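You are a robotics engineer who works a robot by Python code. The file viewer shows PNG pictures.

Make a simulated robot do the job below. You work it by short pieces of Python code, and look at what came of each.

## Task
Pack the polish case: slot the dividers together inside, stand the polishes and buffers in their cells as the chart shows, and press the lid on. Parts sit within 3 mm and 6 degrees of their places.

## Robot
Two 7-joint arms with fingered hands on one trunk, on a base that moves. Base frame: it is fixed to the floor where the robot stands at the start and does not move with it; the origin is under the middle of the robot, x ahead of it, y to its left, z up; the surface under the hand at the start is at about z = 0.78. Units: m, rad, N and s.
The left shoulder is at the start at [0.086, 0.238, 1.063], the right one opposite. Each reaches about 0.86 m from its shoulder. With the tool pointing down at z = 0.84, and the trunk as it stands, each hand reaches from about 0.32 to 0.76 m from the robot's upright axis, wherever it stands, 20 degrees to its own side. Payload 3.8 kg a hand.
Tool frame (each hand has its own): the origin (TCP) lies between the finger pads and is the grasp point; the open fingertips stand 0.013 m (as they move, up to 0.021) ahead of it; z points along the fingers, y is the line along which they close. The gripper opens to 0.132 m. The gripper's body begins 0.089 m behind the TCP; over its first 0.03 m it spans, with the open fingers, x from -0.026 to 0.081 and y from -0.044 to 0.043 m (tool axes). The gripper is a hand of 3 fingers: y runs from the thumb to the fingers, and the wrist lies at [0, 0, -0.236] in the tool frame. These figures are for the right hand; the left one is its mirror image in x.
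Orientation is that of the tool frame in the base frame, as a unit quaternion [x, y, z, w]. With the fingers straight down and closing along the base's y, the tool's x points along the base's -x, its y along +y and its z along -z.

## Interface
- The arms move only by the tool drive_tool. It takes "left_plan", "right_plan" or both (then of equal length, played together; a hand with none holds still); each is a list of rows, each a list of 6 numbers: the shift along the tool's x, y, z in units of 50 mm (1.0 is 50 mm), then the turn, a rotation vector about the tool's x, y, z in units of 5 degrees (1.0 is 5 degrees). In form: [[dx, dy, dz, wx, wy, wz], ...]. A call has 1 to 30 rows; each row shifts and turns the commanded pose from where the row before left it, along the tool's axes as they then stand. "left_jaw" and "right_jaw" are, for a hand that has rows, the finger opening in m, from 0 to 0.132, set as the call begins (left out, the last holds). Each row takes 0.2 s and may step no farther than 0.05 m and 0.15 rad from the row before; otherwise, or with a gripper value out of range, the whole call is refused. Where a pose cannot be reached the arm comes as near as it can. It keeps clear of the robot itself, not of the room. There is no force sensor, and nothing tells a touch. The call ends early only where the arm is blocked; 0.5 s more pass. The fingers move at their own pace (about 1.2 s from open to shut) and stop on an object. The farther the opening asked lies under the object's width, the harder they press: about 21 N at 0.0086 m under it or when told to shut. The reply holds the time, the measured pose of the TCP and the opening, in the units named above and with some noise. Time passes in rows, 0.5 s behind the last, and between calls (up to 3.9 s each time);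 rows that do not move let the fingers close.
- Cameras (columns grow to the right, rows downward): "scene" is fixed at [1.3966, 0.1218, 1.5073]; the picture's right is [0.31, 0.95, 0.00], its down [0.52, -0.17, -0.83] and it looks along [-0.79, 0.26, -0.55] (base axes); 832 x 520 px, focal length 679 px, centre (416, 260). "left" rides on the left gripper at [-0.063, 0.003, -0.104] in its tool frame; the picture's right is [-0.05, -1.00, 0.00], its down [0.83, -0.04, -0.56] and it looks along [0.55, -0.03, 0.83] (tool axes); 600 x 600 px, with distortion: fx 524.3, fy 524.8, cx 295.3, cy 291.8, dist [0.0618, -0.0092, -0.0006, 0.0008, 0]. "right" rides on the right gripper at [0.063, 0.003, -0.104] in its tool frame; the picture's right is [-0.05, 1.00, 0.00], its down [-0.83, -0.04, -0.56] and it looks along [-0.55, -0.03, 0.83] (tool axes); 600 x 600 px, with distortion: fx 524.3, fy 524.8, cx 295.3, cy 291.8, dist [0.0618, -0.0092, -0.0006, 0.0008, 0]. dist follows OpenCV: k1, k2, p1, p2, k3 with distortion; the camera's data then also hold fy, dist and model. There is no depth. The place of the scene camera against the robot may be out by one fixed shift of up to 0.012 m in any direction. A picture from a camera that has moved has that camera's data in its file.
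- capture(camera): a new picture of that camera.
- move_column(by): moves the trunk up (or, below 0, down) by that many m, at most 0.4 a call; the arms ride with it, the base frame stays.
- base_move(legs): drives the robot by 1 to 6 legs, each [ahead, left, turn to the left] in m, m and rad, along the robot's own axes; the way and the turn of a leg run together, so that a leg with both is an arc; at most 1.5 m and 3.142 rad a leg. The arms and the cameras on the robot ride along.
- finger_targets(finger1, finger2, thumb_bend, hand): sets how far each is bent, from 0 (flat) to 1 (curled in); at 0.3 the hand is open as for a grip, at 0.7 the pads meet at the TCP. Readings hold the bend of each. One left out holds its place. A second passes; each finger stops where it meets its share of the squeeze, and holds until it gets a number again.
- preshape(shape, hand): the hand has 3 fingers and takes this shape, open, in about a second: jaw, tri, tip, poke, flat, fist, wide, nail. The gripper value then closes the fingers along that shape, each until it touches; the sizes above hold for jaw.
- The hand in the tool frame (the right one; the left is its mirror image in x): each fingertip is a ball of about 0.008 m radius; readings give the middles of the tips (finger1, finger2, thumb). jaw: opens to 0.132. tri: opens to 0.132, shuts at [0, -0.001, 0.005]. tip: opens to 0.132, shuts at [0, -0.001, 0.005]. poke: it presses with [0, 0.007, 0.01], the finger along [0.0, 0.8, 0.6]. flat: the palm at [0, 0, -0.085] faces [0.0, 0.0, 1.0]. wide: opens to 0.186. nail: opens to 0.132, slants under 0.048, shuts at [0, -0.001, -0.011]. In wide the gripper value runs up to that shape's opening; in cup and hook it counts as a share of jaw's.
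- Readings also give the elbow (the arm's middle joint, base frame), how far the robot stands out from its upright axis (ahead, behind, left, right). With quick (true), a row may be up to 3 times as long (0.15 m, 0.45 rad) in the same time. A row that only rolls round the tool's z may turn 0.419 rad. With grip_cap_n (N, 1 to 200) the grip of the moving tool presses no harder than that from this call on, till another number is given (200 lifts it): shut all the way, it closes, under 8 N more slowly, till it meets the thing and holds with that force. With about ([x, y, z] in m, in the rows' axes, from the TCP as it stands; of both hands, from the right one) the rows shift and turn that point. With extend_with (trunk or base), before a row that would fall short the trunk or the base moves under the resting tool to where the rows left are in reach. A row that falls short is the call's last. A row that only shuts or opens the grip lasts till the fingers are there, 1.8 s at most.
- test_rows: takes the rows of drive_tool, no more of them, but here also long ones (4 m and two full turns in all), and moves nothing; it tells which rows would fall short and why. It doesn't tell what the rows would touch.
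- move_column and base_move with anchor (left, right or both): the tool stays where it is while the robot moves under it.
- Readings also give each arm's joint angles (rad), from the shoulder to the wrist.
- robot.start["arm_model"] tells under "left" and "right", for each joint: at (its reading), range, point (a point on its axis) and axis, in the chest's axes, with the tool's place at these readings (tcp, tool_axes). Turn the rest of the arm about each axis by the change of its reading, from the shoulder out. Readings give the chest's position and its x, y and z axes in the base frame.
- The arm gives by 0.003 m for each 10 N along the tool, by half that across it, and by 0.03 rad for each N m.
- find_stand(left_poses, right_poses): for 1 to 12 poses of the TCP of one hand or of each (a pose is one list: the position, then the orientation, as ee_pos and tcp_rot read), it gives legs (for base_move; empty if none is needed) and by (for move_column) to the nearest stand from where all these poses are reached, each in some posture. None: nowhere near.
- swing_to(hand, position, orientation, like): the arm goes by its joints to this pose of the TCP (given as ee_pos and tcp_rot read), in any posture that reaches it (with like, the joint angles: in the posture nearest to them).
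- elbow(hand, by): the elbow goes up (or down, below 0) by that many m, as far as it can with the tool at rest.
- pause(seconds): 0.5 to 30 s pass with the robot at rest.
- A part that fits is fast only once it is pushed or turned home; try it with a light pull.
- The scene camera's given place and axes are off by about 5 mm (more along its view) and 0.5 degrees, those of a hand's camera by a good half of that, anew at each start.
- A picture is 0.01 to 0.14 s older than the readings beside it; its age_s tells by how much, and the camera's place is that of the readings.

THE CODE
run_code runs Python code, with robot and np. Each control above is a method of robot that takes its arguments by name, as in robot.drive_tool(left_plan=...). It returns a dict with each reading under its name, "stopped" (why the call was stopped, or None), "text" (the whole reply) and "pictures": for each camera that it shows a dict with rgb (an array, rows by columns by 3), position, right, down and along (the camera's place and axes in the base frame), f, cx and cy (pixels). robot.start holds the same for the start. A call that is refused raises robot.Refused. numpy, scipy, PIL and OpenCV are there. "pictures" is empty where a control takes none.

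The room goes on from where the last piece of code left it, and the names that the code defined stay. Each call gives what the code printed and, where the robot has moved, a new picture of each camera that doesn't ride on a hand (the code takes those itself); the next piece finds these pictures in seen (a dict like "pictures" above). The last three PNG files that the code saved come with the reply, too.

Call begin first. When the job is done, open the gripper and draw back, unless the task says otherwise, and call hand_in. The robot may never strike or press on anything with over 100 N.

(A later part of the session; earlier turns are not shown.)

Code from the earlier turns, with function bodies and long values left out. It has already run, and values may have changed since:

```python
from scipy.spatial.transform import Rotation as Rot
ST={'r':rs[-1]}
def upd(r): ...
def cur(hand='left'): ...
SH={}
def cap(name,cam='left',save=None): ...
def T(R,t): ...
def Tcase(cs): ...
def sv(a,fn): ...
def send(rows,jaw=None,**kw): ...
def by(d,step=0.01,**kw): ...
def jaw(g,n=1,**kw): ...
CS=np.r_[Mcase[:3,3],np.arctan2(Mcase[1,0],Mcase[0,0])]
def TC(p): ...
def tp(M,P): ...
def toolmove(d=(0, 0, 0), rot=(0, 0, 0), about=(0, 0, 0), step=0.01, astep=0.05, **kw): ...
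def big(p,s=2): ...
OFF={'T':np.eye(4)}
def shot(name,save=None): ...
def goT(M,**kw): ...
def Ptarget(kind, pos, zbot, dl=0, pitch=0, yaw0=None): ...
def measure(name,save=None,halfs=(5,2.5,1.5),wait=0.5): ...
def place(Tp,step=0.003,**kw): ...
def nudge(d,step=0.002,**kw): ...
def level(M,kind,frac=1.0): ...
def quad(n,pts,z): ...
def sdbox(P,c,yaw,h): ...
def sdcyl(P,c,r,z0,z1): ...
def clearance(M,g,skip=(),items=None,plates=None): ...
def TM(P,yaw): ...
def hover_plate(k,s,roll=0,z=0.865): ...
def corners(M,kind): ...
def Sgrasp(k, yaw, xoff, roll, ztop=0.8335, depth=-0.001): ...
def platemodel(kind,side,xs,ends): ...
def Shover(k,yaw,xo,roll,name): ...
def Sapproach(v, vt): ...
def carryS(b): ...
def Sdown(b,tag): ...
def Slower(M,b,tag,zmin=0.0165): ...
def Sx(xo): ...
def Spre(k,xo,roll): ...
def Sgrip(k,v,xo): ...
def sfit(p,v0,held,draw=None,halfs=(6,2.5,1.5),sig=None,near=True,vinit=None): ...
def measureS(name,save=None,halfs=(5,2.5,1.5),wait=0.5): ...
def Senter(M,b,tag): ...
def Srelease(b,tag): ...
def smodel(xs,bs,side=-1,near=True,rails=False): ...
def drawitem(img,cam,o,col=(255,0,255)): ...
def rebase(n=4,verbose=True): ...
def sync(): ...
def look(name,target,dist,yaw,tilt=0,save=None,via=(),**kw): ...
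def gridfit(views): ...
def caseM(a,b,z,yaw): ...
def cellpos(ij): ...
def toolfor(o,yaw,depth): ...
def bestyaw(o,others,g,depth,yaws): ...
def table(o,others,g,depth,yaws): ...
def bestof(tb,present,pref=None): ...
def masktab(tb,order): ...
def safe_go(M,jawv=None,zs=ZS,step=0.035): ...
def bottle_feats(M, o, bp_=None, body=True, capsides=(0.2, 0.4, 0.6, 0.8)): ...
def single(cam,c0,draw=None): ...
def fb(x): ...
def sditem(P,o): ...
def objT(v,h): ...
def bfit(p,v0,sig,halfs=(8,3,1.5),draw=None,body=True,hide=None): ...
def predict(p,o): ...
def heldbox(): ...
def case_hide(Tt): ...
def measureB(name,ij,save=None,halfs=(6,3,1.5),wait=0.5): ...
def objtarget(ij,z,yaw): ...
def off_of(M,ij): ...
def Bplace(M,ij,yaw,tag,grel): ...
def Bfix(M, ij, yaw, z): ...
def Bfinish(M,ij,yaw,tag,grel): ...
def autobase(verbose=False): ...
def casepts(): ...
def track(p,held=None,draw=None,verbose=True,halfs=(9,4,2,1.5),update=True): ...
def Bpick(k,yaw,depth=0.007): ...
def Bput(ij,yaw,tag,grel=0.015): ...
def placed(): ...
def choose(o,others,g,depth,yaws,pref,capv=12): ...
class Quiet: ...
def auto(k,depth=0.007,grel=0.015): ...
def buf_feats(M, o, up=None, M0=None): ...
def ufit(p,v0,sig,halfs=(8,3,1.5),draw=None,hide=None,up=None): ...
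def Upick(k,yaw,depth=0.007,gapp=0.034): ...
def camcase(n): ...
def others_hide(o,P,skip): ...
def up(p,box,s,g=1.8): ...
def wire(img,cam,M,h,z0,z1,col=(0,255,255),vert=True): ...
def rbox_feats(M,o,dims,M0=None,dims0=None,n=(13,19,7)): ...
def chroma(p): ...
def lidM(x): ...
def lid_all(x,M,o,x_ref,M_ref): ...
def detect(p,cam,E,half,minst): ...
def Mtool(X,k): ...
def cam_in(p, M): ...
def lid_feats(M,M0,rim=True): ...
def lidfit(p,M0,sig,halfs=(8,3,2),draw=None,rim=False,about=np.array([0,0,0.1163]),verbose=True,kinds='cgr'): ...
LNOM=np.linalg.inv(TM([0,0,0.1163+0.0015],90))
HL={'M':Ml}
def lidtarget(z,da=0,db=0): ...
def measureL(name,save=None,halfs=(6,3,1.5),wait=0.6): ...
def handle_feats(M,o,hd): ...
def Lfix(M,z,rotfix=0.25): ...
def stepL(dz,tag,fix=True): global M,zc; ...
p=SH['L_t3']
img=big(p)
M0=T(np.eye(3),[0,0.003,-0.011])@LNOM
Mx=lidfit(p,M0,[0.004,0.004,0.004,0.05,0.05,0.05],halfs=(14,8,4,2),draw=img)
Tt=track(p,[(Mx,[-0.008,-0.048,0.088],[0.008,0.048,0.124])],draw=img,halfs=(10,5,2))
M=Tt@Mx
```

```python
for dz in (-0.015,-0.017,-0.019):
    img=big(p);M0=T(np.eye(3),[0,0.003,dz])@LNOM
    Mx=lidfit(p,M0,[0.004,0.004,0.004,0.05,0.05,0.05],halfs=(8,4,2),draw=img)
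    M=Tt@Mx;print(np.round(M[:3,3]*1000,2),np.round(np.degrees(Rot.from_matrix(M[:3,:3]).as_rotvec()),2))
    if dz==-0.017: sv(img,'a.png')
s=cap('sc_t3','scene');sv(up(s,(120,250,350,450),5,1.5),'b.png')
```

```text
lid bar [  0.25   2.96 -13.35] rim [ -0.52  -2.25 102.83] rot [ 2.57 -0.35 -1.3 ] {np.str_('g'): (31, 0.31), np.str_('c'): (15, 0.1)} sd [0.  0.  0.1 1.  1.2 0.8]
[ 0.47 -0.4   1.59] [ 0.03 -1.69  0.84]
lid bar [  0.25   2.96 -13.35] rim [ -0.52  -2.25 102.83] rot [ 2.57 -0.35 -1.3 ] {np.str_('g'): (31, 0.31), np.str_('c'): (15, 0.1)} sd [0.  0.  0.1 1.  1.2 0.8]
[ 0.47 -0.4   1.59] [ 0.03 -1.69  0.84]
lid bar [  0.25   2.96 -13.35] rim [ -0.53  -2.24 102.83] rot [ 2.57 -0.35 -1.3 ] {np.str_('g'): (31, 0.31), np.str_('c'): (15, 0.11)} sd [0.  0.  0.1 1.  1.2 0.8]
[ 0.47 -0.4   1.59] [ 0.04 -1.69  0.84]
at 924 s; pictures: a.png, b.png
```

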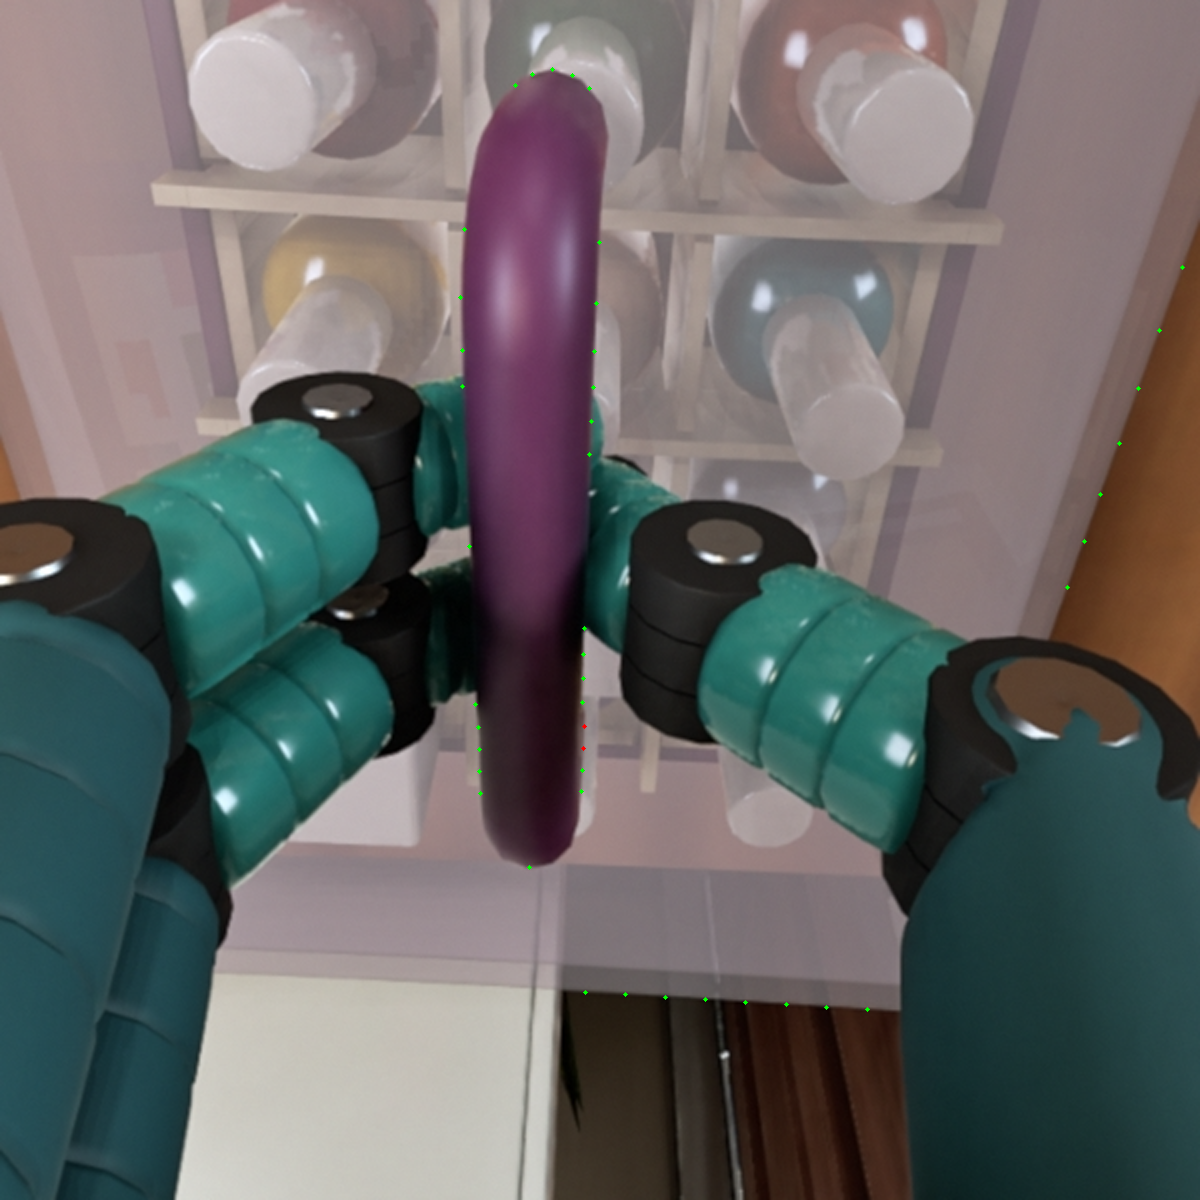

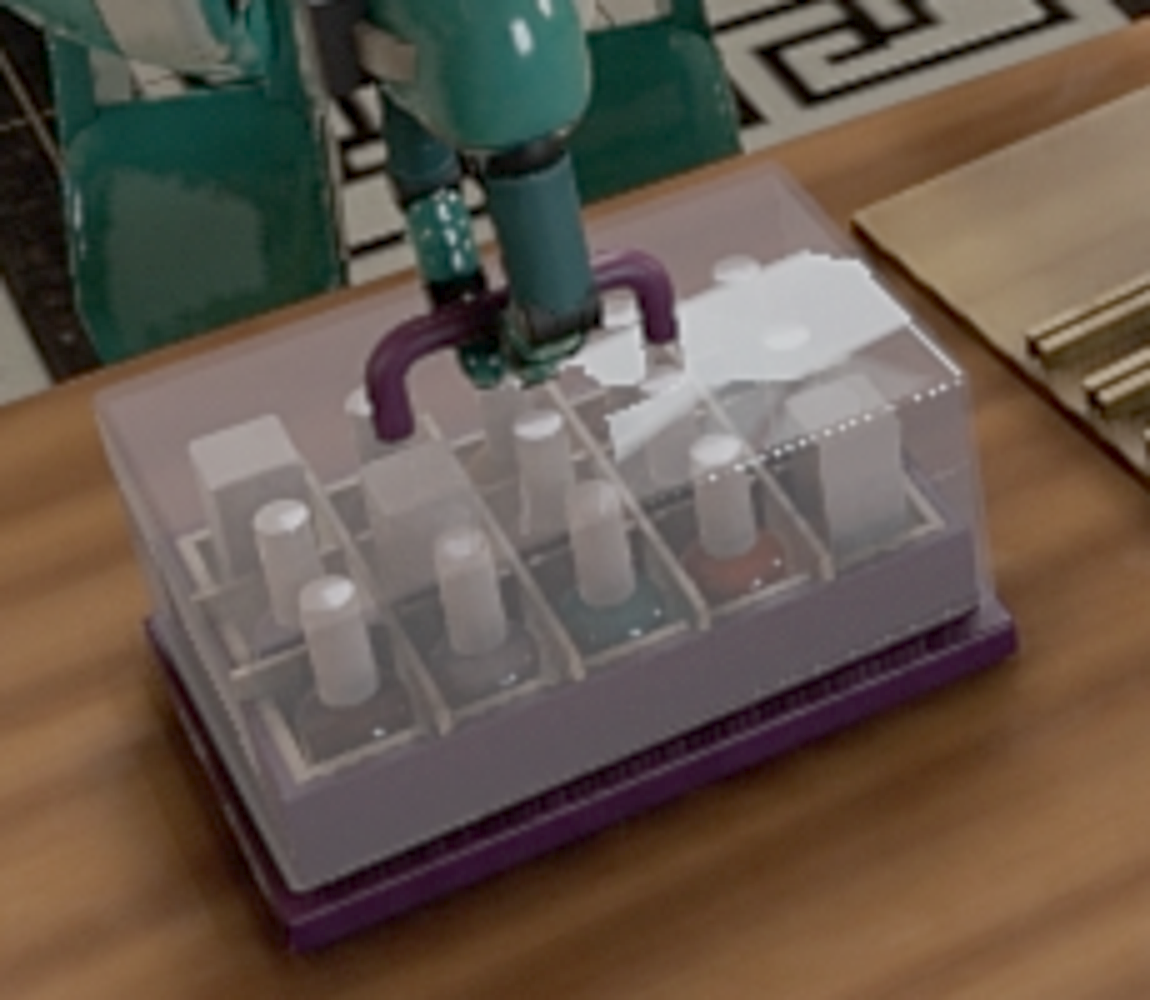

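```python
HL['M']=Mx
nudge([0.0012,0,-0.0035],step=0.001);M=measureL('L_u0',halfs=(5,3,1.5))
print(np.round(ST['r']['left_fingertips'],4))
jaw(0.03,n=4);upd(robot.pause(seconds=0.5))
by([0,0,0.014],step=0.004);upd(robot.pause(seconds=0.6));sync()
p=shot('L_u1');img=big(p);Tt=track(p,[(np.linalg.inv(np.linalg.inv(Tcase(CS))@OFF['T']@p['cmd']),[-0.008,-0.048,0.086],[0.008,0.048,0.124])],draw=img)
HL['M']=lidfit(p,np.linalg.inv(Tt)@T(np.eye(3),[0,0,-0.0018]),[0.002,0.002,0.002,0.03,0.03,0.03],halfs=(8,4,2),draw=img);M=Tt@HL['M']
print(np.round(M[:3,3]*1000,2),np.round(np.degrees(Rot.from_matrix(M[:3,:3]).as_rotvec()),2),Tt[:3,3]);sv(img,'a.png')
```

```text
lid bar [  0.26   3.01 -13.5 ] rim [ -0.29  -0.4  102.75] rot [ 1.68 -0.25 -1.32] {np.str_('g'): (31, 0.18), np.str_('c'): (15, 0.09)} sd [0.  0.1 0.1 0.9 1.2 0.8]
track d [-0.4 -0.3 -0.2] [ 0. -0. -0.] n 10 / 17 med 0.02 out 0 sd [0.24 0.29 0.14]
  LID rim [ 0.19 -0.23 -1.65] rot [-0.05 -0.81  0.87] corner z [-0.8 -0.6 -2.7 -2.5] tcp z 101.1
[[-0.0115  0.0025  0.0025]
 [ 0.012   0.004   0.0025]
 [ 0.0005 -0.0021  0.0012]]
track d [ 0.3 -0.7 -0.2] [-1.  1.  0.] n 15 / 23 med 0.04 out 0 sd [0.29 0.3  0.16]
lid bar [0.31 2.64 0.83] rim [ -0.45   0.8  117.11] rot [ 0.91 -0.37 -0.93] {np.str_('g'): (45, 0.12), np.str_('c'): (24, 0.12)} sd [0.  0.1 0.1 0.9 0.8 0.6]
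[-1.11 -0.27 -1.73] [-0.23  0.03  0.41] [0.0016 0.0005 0.1154]
at 930 s; pictures: scene, a.png
```

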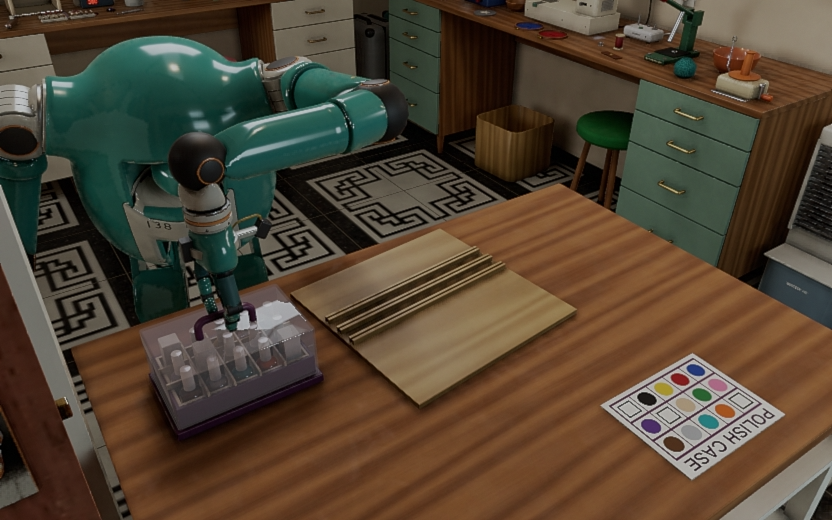

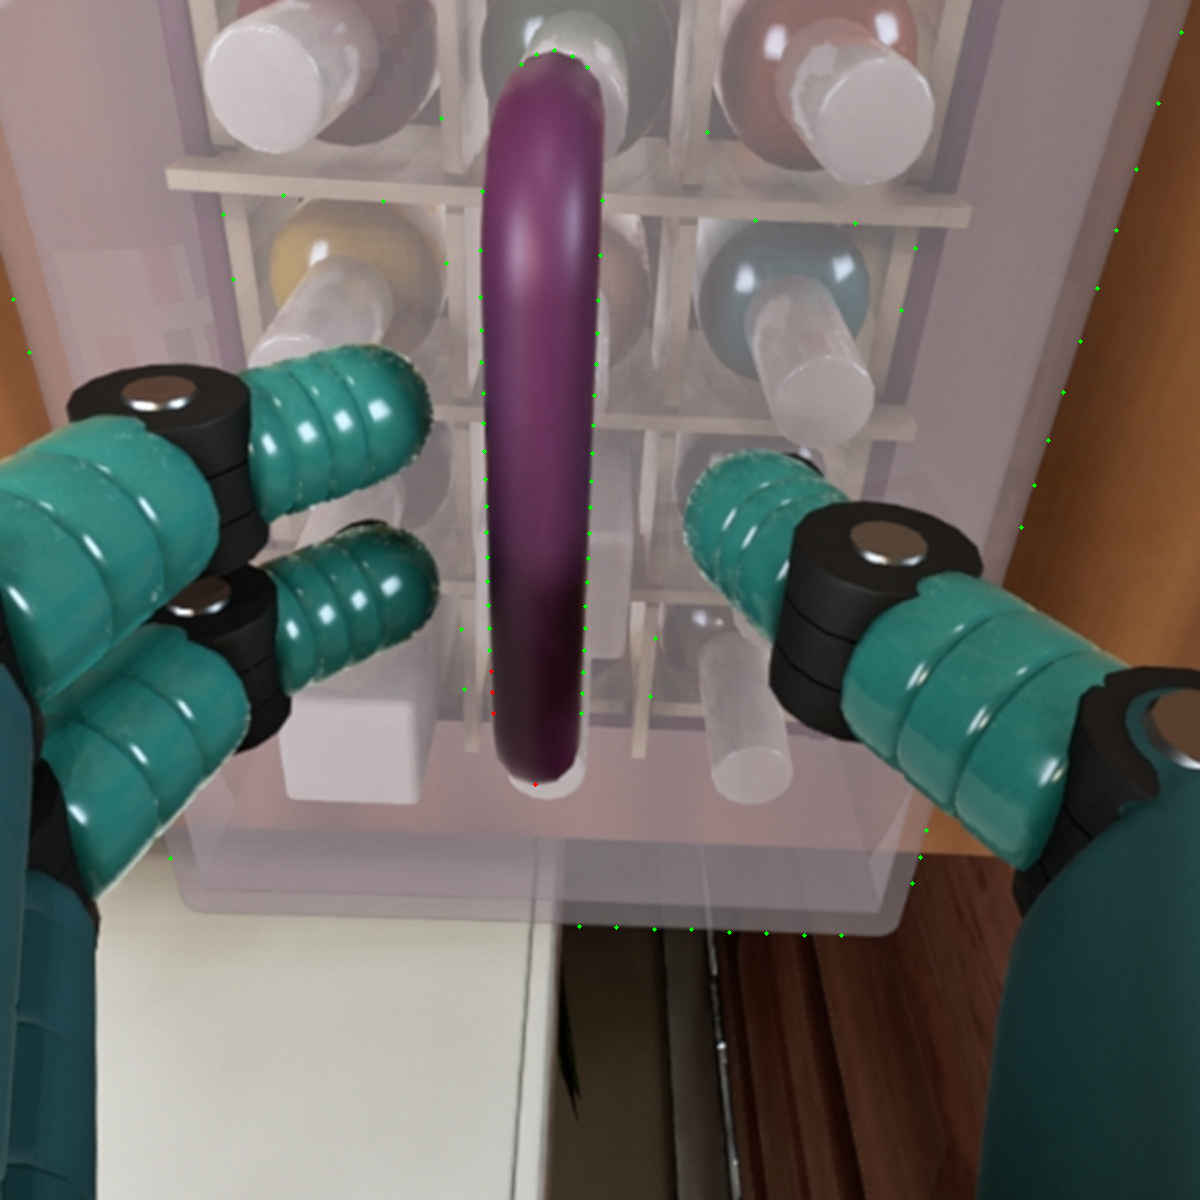

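```python
bar=tp(HL['M'],[0,0,0.1163])
toolmove([bar[0],bar[1]-0.0004,bar[2]-0.0025],rot=(0,0,-0.7),step=0.002);upd(robot.pause(seconds=0.4))
jaw(0.0,n=3,grip_cap_n=15);print(ST['r']['left_finger_gap'])
HL['M']=T(np.eye(3),[0,0.0004,0.002]-bar)@HL['M']
M=measureL('L_v0',halfs=(6,3,1.5))
zc=M[2,3]
stepL(-0.002,'L_v1',fix=False)
rv=Rot.from_matrix(M[:3,:3]).as_rotvec()
goT(lidtarget(0.0005),step=0.001,astep=0.01,test=False);M=measureL('L_v2','a.png',halfs=(5,3,1.5))
```

```text
Traceback (most recent call last):
  File "code148", line 2, in <module>
    toolmove([bar[0],bar[1]-0.0004,bar[2]-0.0025],rot=(0,0,-0.7),step=0.002);upd(robot.pause(seconds=0.4))
                                                                                 ~~~~~~~~~~~^^^^^^^^^^^^^
Refused: 0.4 is not a number from 0.5 to 30
at 931 s; pictures: scene
```

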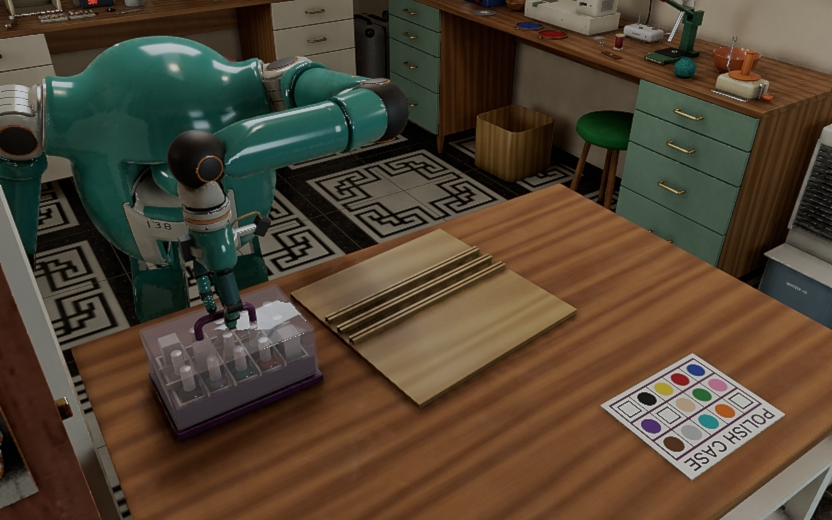

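```python
jaw(0.0,n=3,grip_cap_n=15);print(ST['r']['left_finger_gap'])
HL['M']=T(np.eye(3),np.array([0,0.0004,0.002])-bar)@HL['M']
M=measureL('L_v0',halfs=(6,3,1.5))
zc=M[2,3]
stepL(-0.002,'L_v1',fix=False)
goT(lidtarget(0.0005),step=0.001,astep=0.01,test=False);M=measureL('L_v2','a.png',halfs=(5,3,1.5))
```

```text
0.008
lid bar [0.43 0.53 2.43] rim [ -0.26  -1.34 118.71] rot [ 0.92 -0.34  0.17] {np.str_('g'): (29, 0.18), np.str_('c'): (23, 0.09)} sd [0.  0.1 0.1 0.9 0.7 0.8]
track d [-0.4 -0.1  0.1] [-2. -0. -5.] n 15 / 19 med 0.06 out 1 sd [0.29 0.3  0.16]
  LID rim [-1.32 -0.29 -1.78] rot [-0.24  0.12  0.29] corner z [-2.4 -1.5 -2.1 -1.2] tcp z 116.9

0.2 [-1.41 -1.02 -0.76] [-0.62  0.08 -0.04] tcp 118.2 bar in tool [0.38 0.74 2.66] read-cmd -3.4
lid bar [0.37 0.76 2.68] rim [  1.37  -1.51 118.95] rot [1.12 0.48 0.63] {np.str_('g'): (30, 0.18), np.str_('c'): (23, 0.08)} sd [0.  0.1 0.1 0.9 0.7 0.8]
track d [0.  0.5 0.1] [-2. -0.  0.] n 14 / 19 med 0.09 out 1 sd [0.3  0.32 0.16]
  LID rim [-0.48 -0.94  0.45] rot [-0.45 -0.   -0.16] corner z [-0.4  1.3 -0.4  1.3] tcp z 119.4
at 935 s; pictures: scene, a.png
```

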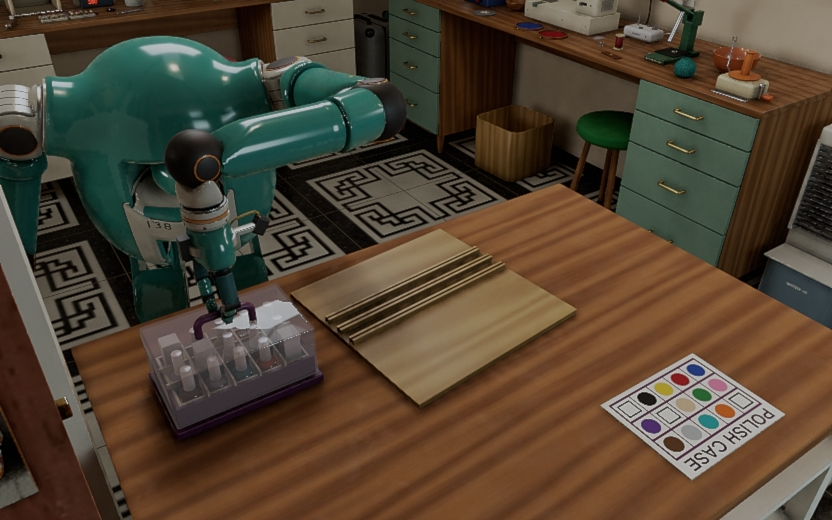

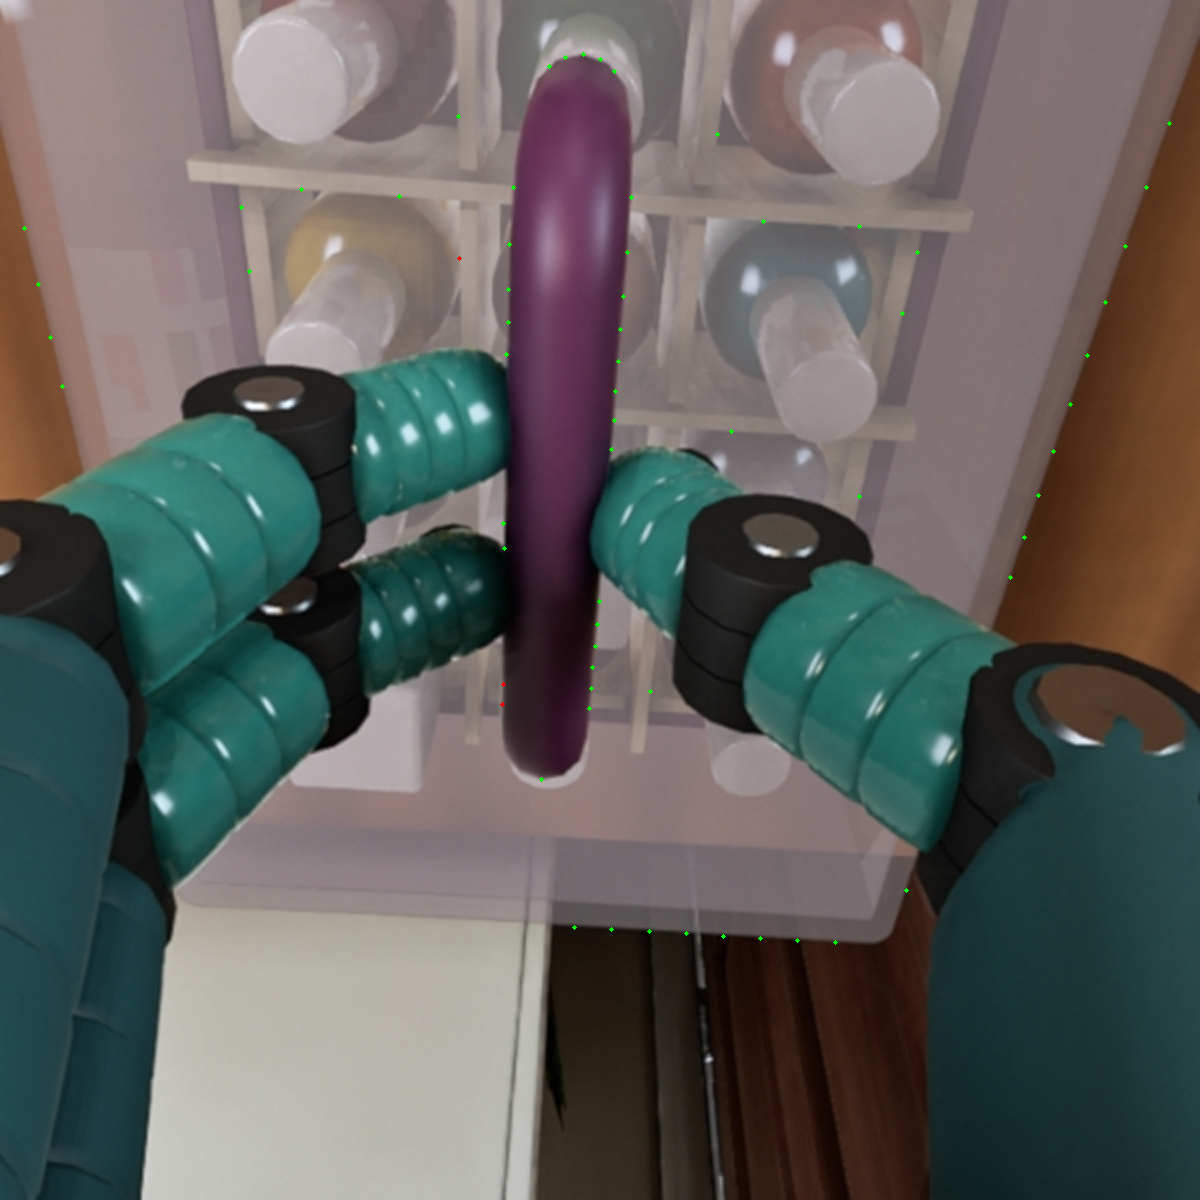

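```python
zc=M[2,3]
for k in range(4):
    if np.hypot(*M[:2,3])<0.00045: break
    e=M[:3,3];nudge([-0.55*e[0],-0.55*e[1],0],step=0.001)
    with Quiet(): M=measureL('L_w%d'%k,halfs=(5,3,1.5))
stepL(0.0016,'L_w5',fix=False);stepL(0.0012,'L_w6',fix=False)
```

```text
-1.2 [-0.01  0.39 -0.55] [-0.18  0.37 -0.51] tcp 118.3 bar in tool [0.41 0.6  2.59] read-cmd -2.7

-2.4 [-0.14  0.34 -1.78] [-0.3   0.22 -0.56] tcp 117.0 bar in tool [0.46 0.6  2.51] read-cmd -2.5
at 940 s; pictures: scene, a.png
```

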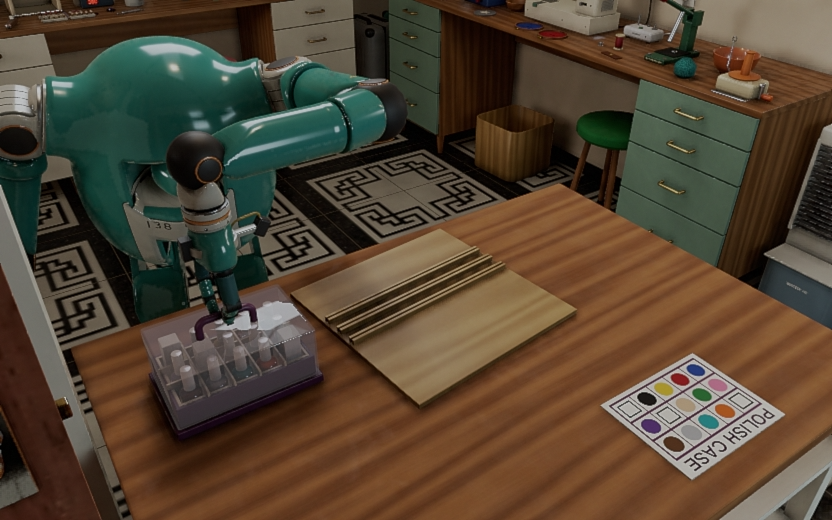

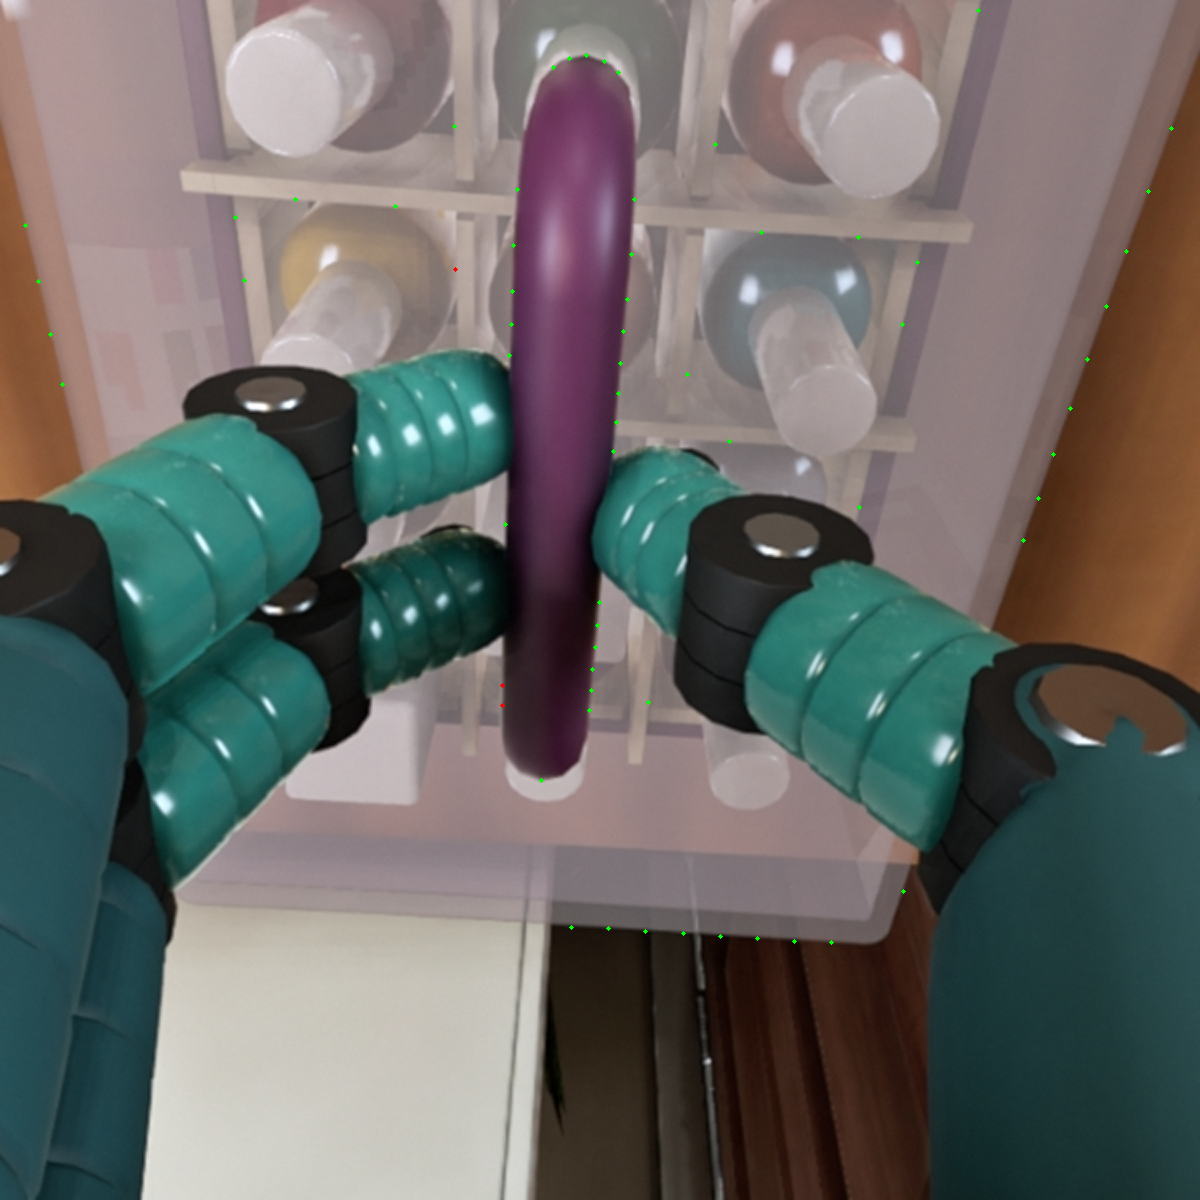

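```python
toolmove([0,0,0.0003],rot=(0,0,-0.6),step=0.001,astep=0.005);M=measureL('L_x0',halfs=(5,3,1.5))
jaw(0.035,n=3)
def lidnow(name,save=None):
    upd(robot.pause(seconds=0.5));sync()
    p=shot(name);img=big(p);Tt=track(p,[(np.linalg.inv(np.linalg.inv(Tcase(CS))@OFF['T']@p['cmd']),[-0.008,-0.048,0.086],[0.008,0.048,0.124])],draw=img)
    HL['M']=lidfit(p,np.linalg.inv(Tt)@T(np.eye(3),[0,0,-0.0018]),[0.002,0.002,0.002,0.03,0.03,0.03],halfs=(7,4,2),draw=img);M=Tt@HL['M'];HL['Tt']=Tt
    print('LID',np.round(M[:3,3]*1000,2),np.round(np.degrees(Rot.from_matrix(M[:3,:3]).as_rotvec()),2),'tcp',np.round(Tt[:3,3]*1000,1))
    if save: sv(img,save)
    return M
by([0,0,0.055],step=0.01)
M=lidnow('L_x1','a.png')
for sh in ('flat','fist','poke','jaw'):
    r=upd(robot.preshape(shape=sh,hand='left'));print(sh,np.round(r['left_fingertips'],4).tolist(),{k:v for k,v in r.items() if 'bend' in k and 'left' in k})
    if sh in('flat','fist'): s=cap('sc_'+sh,'scene');sv(up(s,(120,170,350,400),4,1.5),sh+'.png')
```

```text
lid bar [0.41 0.59 2.36] rim [  1.15  -1.5  118.64] rot [1.04 0.35 1.49] {np.str_('g'): (31, 0.21), np.str_('c'): (23, 0.1)} sd [0.  0.1 0.1 0.9 0.7 0.7]
track d [ 0.  -0.  -0.1] [-0.  0.  2.] n 15 / 19 med 0.06 out 1 sd [0.29 0.3  0.15]
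  LID rim [-0.17  0.34 -1.78] rot [-0.3   0.26 -0.54] corner z [-2.6 -1.5 -2.  -0.9] tcp z 116.9
track d [-0.5 -0.9 -0.8] [1. 1. 1.] n 22 / 31 med 0.06 out 0 sd [0.36 0.48 0.2 ]
lid bar [-0.13 -0.18 57.39] rim [  1.02  -2.34 173.66] rot [1.07 0.55 1.55] {np.str_('g'): (41, 0.09), np.str_('c'): (26, 0.08)} sd [0.  0.2 0.1 1.8 0.9 0.9]
LID [-0.04  0.46 -1.21] [-0.3  -0.01 -0.53] tcp [  0.8   0.7 172.5]
flat [[-0.0113, 0.0219, 0.0165], [0.0122, 0.023, 0.0164], [0.0, 0.0211, 0.0016]] {'left_bend': [0.56, 0.57, 0.16]}
fist [[-0.0116, -0.0359, -0.0745], [0.012, -0.0347, -0.0739], [0.0001, 0.0068, -0.0044]] {'left_bend': [1.0, 1.0, 0.89]}
poke [[-0.0117, -0.0151, -0.0449], [0.0121, -0.0142, -0.0447], [0.0, 0.0415, -0.0221]] {'left_bend': [0.98, 0.98, 1.0]}
jaw [[-0.0126, 0.0599, 0.009], [0.0125, 0.0606, 0.0095], [-0.0003, -0.0632, 0.0084]] {'left_bend': [0.38, 0.38, 0.31]}
at 949 s; pictures: scene, a.png, flat.png, fist.png
```

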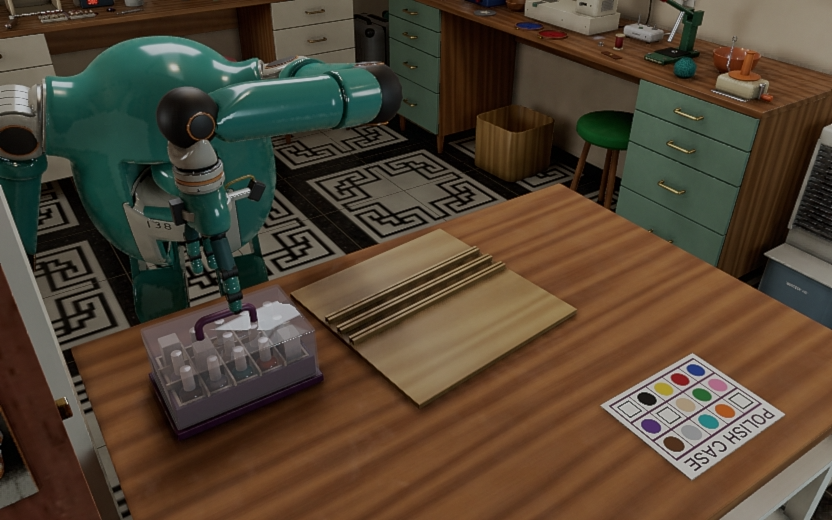

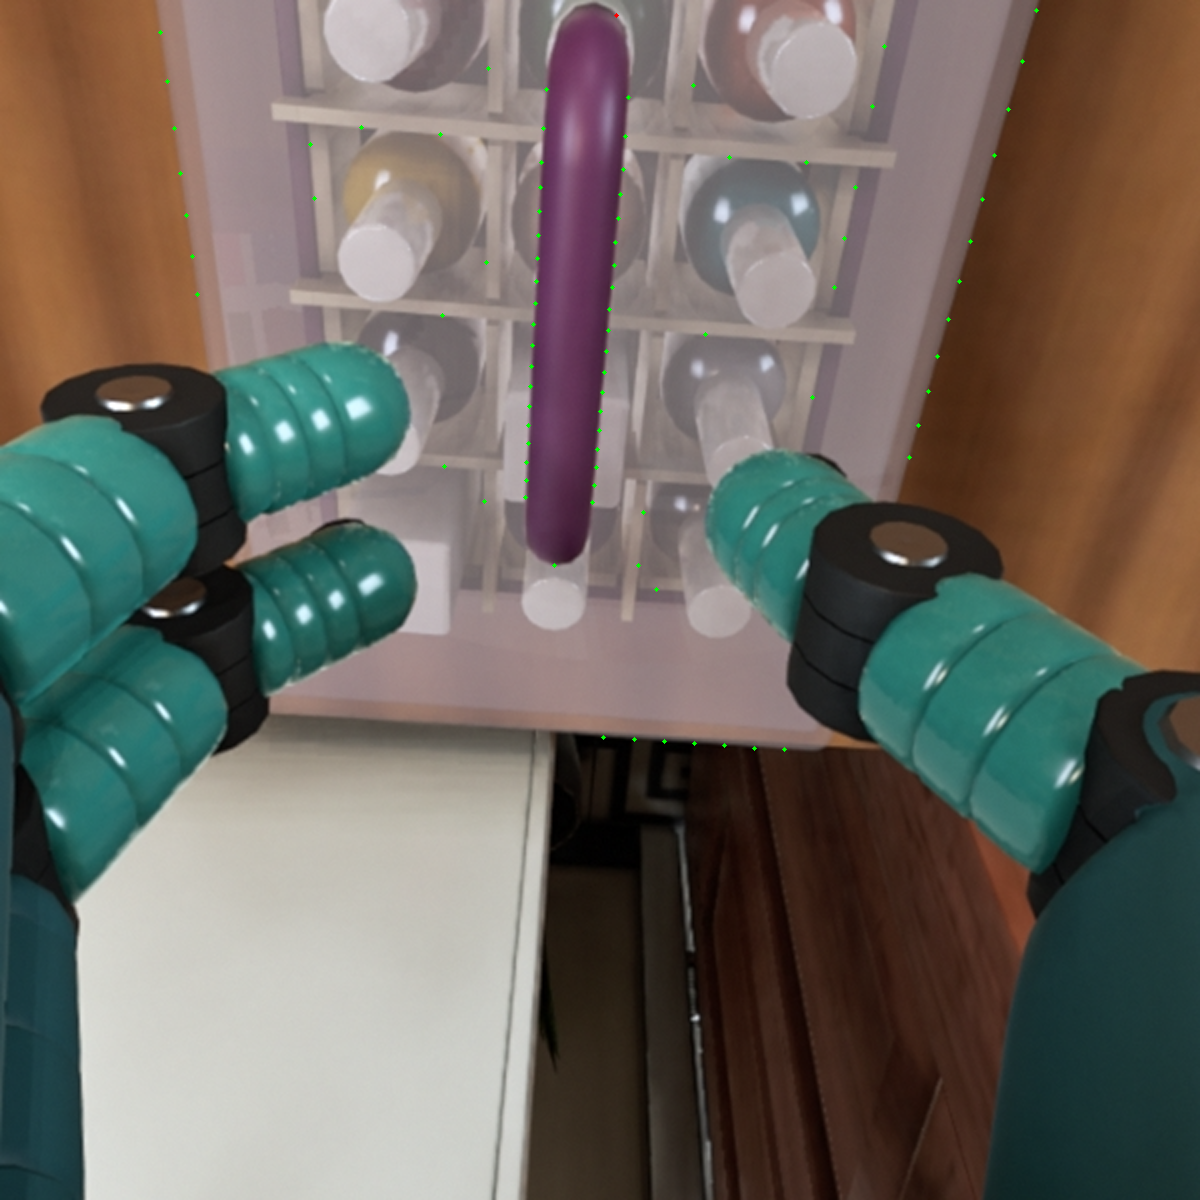

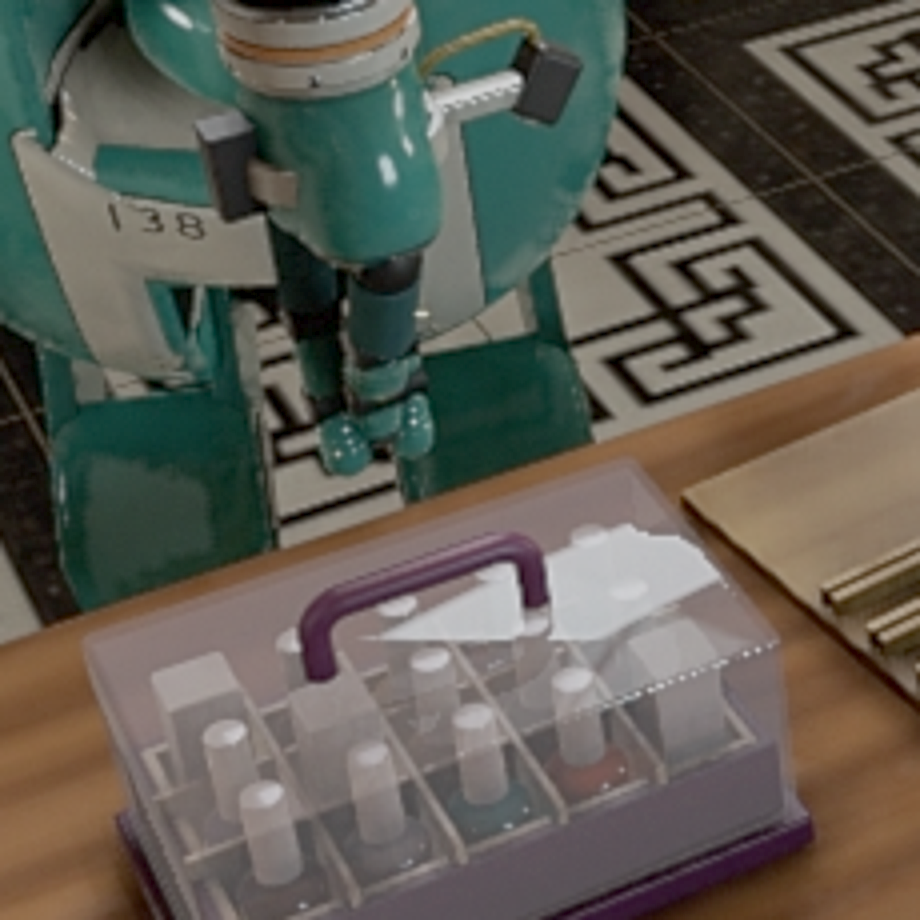

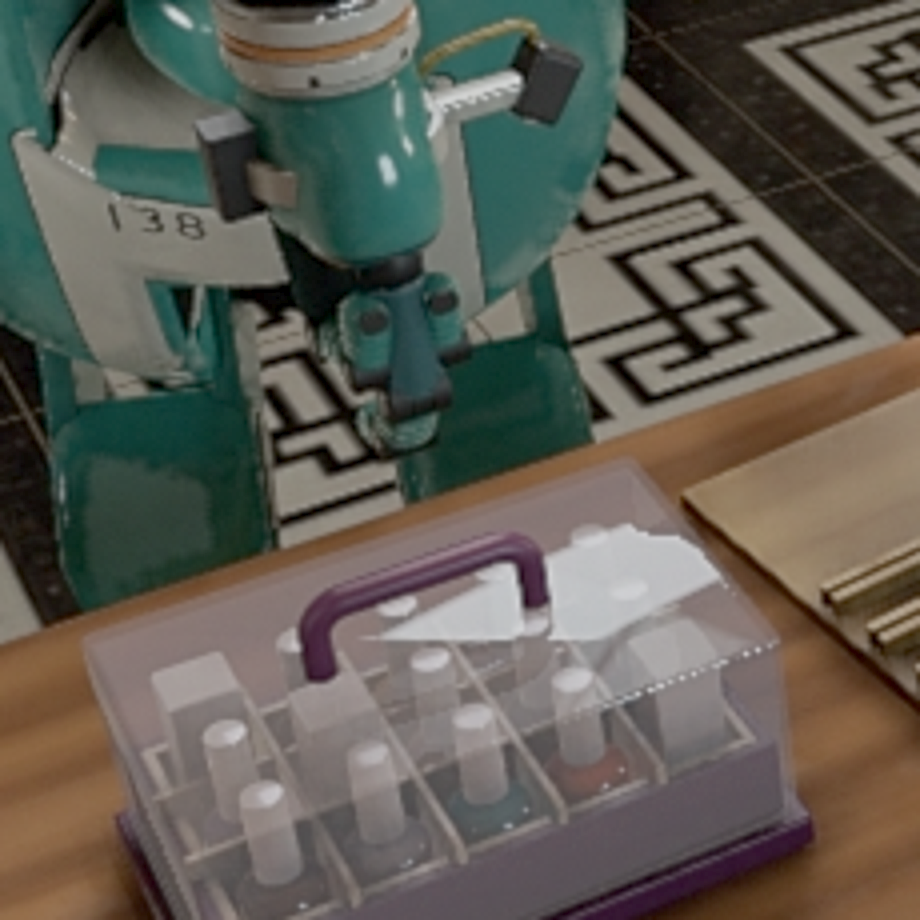

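```python
jaw(0.075,n=4,grip_cap_n=200);upd(robot.pause(seconds=1.0));print(np.round(ST['r']['left_fingertips'],4).tolist())
autobase();sync();M=lidnow('L_y0')
goT(caseM(0,0,0.108,90),step=0.01,astep=0.03,test=False);M=lidnow('L_y1','a.png')
tips=tp(HL['Tt'],ST['r']['left_fingertips']);print(np.round(tips*1000,1))
```

```text
[[-0.0117, 0.0451, 0.0048], [0.0118, 0.0448, 0.0045], [0.0003, -0.047, 0.0036]]
track d [-0.5 -0.9 -0.9] [1. 1. 1.] n 28 / 37 med 0.05 out 0 sd [0.34 0.47 0.17]
lid bar [ 0.09 -0.17 57.4 ] rim [  1.    -2.34 173.68] rot [1.08 0.43 1.58] {np.str_('g'): (41, 0.1), np.str_('c'): (32, 0.11)} sd [0.  0.2 0.1 1.7 0.8 0.7]
LID [-0.05  0.49 -1.24] [-0.18 -0.01 -0.55] tcp [  0.8   0.7 172.5]
track d [-0.2 -1.2  1.1] [ 1. -0.  2.] n 22 / 31 med 0.13 out 1 sd [0.2  0.25 0.13]
lid bar [-1.13  0.21 -6.56] rim [ -1.14   0.67 109.74] rot [-0.23 -0.    0.47] {np.str_('g'): (45, 0.11), np.str_('c'): (25, 0.23)} sd [0.  0.  0.1 1.  0.8 0.6]
LID [-0.1   0.52 -1.88] [-0.1  -0.03 -0.5 ] tcp [  0.1  -0.4 107.9]
[[-45.   11.3 102.8]
 [-44.7 -12.2 103.2]
 [ 47.1  -0.8 104.5]]
at 955 s; pictures: scene, a.png
```

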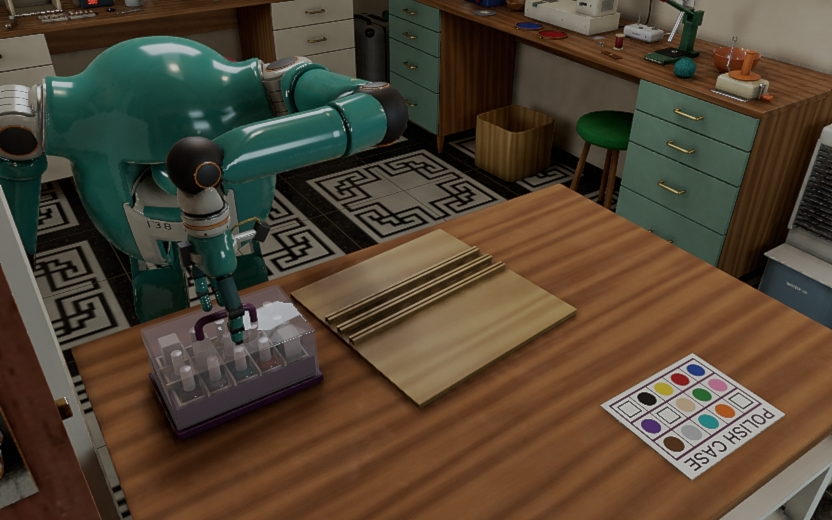

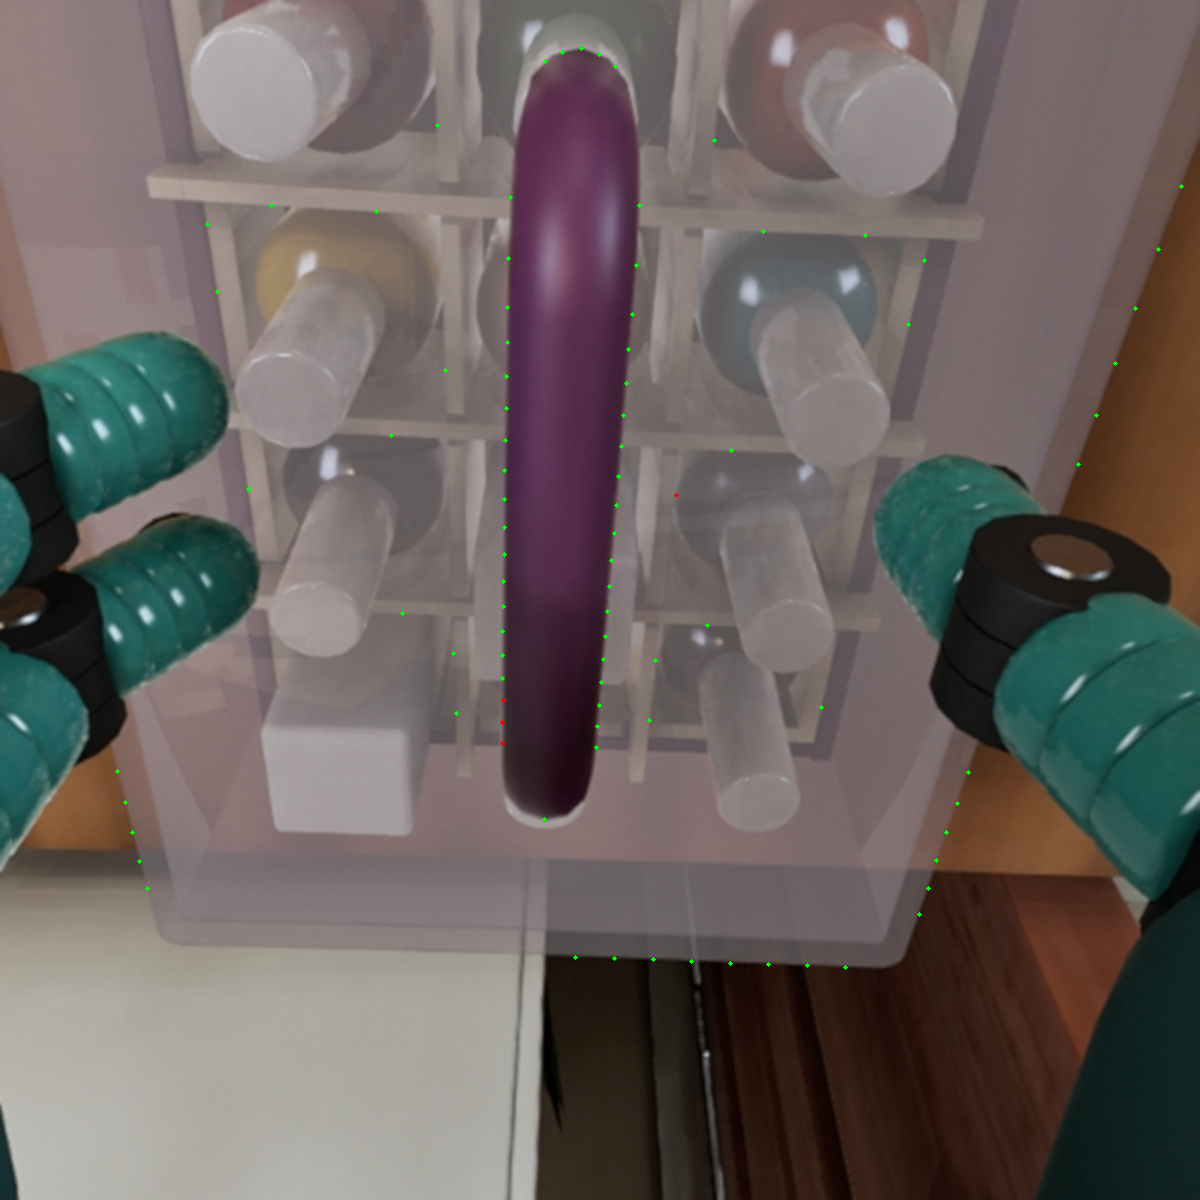

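```python
z0=HL['Tt'][2,3];cum=0.0
def press(dz,tag,save='a.png'):
    global cum,M
    by([0,0,-dz],step=0.0015,test=False);cum+=dz
    with Quiet(): M=lidnow(tag,save)
    give=HL['Tt'][2,3]-(z0-cum);F=give/0.0003
    print('cum %.1f tcp %.1f F %.0f N'%(cum*1000,HL['Tt'][2,3]*1000,F),'lid',np.round(M[:3,3]*1000,2),np.round(np.degrees(Rot.from_matrix(M[:3,:3]).as_rotvec()),2),'tips',np.round(np.array(ST['r']['left_fingertips'])[:,1:]*1000,1).tolist())
    return F
import io,contextlib
_send=send
def send(rows,jaw=None,**kw):
    with contextlib.redirect_stdout(io.StringIO()): return _send(rows,jaw,**kw)
F=press(0.007,'L_z0')
for k in range(7):
    F=press(0.003,'L_z%d'%(k+1))
    if F>36 or HL['Tt'][2,3]<0.090: break
```

```text
Traceback (most recent call last):
  File "code153", line 13, in <module>
    F=press(0.007,'L_z0')
  File "code153", line 4, in press
    by([0,0,-dz],step=0.0015,test=False);cum+=dz
    ~~^^^^^^^^^^^^^^^^^^^^^^^^^^^^^^^^^^
  File "code29", line 40, in by
    return go(cmd()[0]+np.array(d,float),step=step,test=False,**kw)
TypeError: go() got multiple values for keyword argument 'test'
at 955 s; pictures: none, as the robot has not moved
```

```python
def press(dz,tag,save='a.png'):
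    global cum,M
    by([0,0,-dz],step=0.0015);cum+=dz
    with Quiet(): M=lidnow(tag,save)
    give=HL['Tt'][2,3]-(z0-cum);F=give/0.0003
    print('cum %.1f tcp %.1f F %.0f N'%(cum*1000,HL['Tt'][2,3]*1000,F),'lid',np.round(M[:3,3]*1000,2),np.round(np.degrees(Rot.from_matrix(M[:3,:3]).as_rotvec()),2),'tips',np.round(np.array(ST['r']['left_fingertips'])[:,1:]*1000,1).tolist())
    return F
F=press(0.007,'L_z0')
for k in range(7):
    F=press(0.003,'L_z%d'%(k+1))
    if F>36 or HL['Tt'][2,3]<0.090: break
```

```text
cum 7.0 tcp 101.0 F 0 N lid [-0.11  0.47 -1.98] [-0.12  0.04 -0.54] tips [[45.1, 4.8], [44.8, 4.5], [-47.0, 3.6]]

cum 10.0 tcp 99.8 F 7 N lid [-0.13  0.37 -2.01] [-0.21  0.05 -0.53] tips [[45.1, 4.8], [44.8, 4.5], [-47.0, 3.6]]

cum 13.0 tcp 99.7 F 16 N lid [-0.16  0.45 -2.01] [-0.12  0.11 -0.5 ] tips [[45.1, 4.8], [44.8, 4.5], [-47.0, 3.6]]

cum 16.0 tcp 99.4 F 25 N lid [-0.19  0.41 -1.96] [-0.18  0.13 -0.5 ] tips [[45.1, 4.8], [44.8, 4.5], [-45.3, 3.8]]

cum 19.0 tcp 99.4 F 35 N lid [-0.1   0.34 -2.05] [-0.14  0.05 -0.52] tips [[45.1, 5.4], [46.9, 4.7], [-46.2, 3.9]]

cum 22.0 tcp 99.1 F 44 N lid [ 0.07 -0.   -1.92] [-0.15  0.07 -0.51] tips [[45.1, 5.4], [46.9, 4.7], [-46.4, 3.0]]
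at 963 s; pictures: scene, a.png
```

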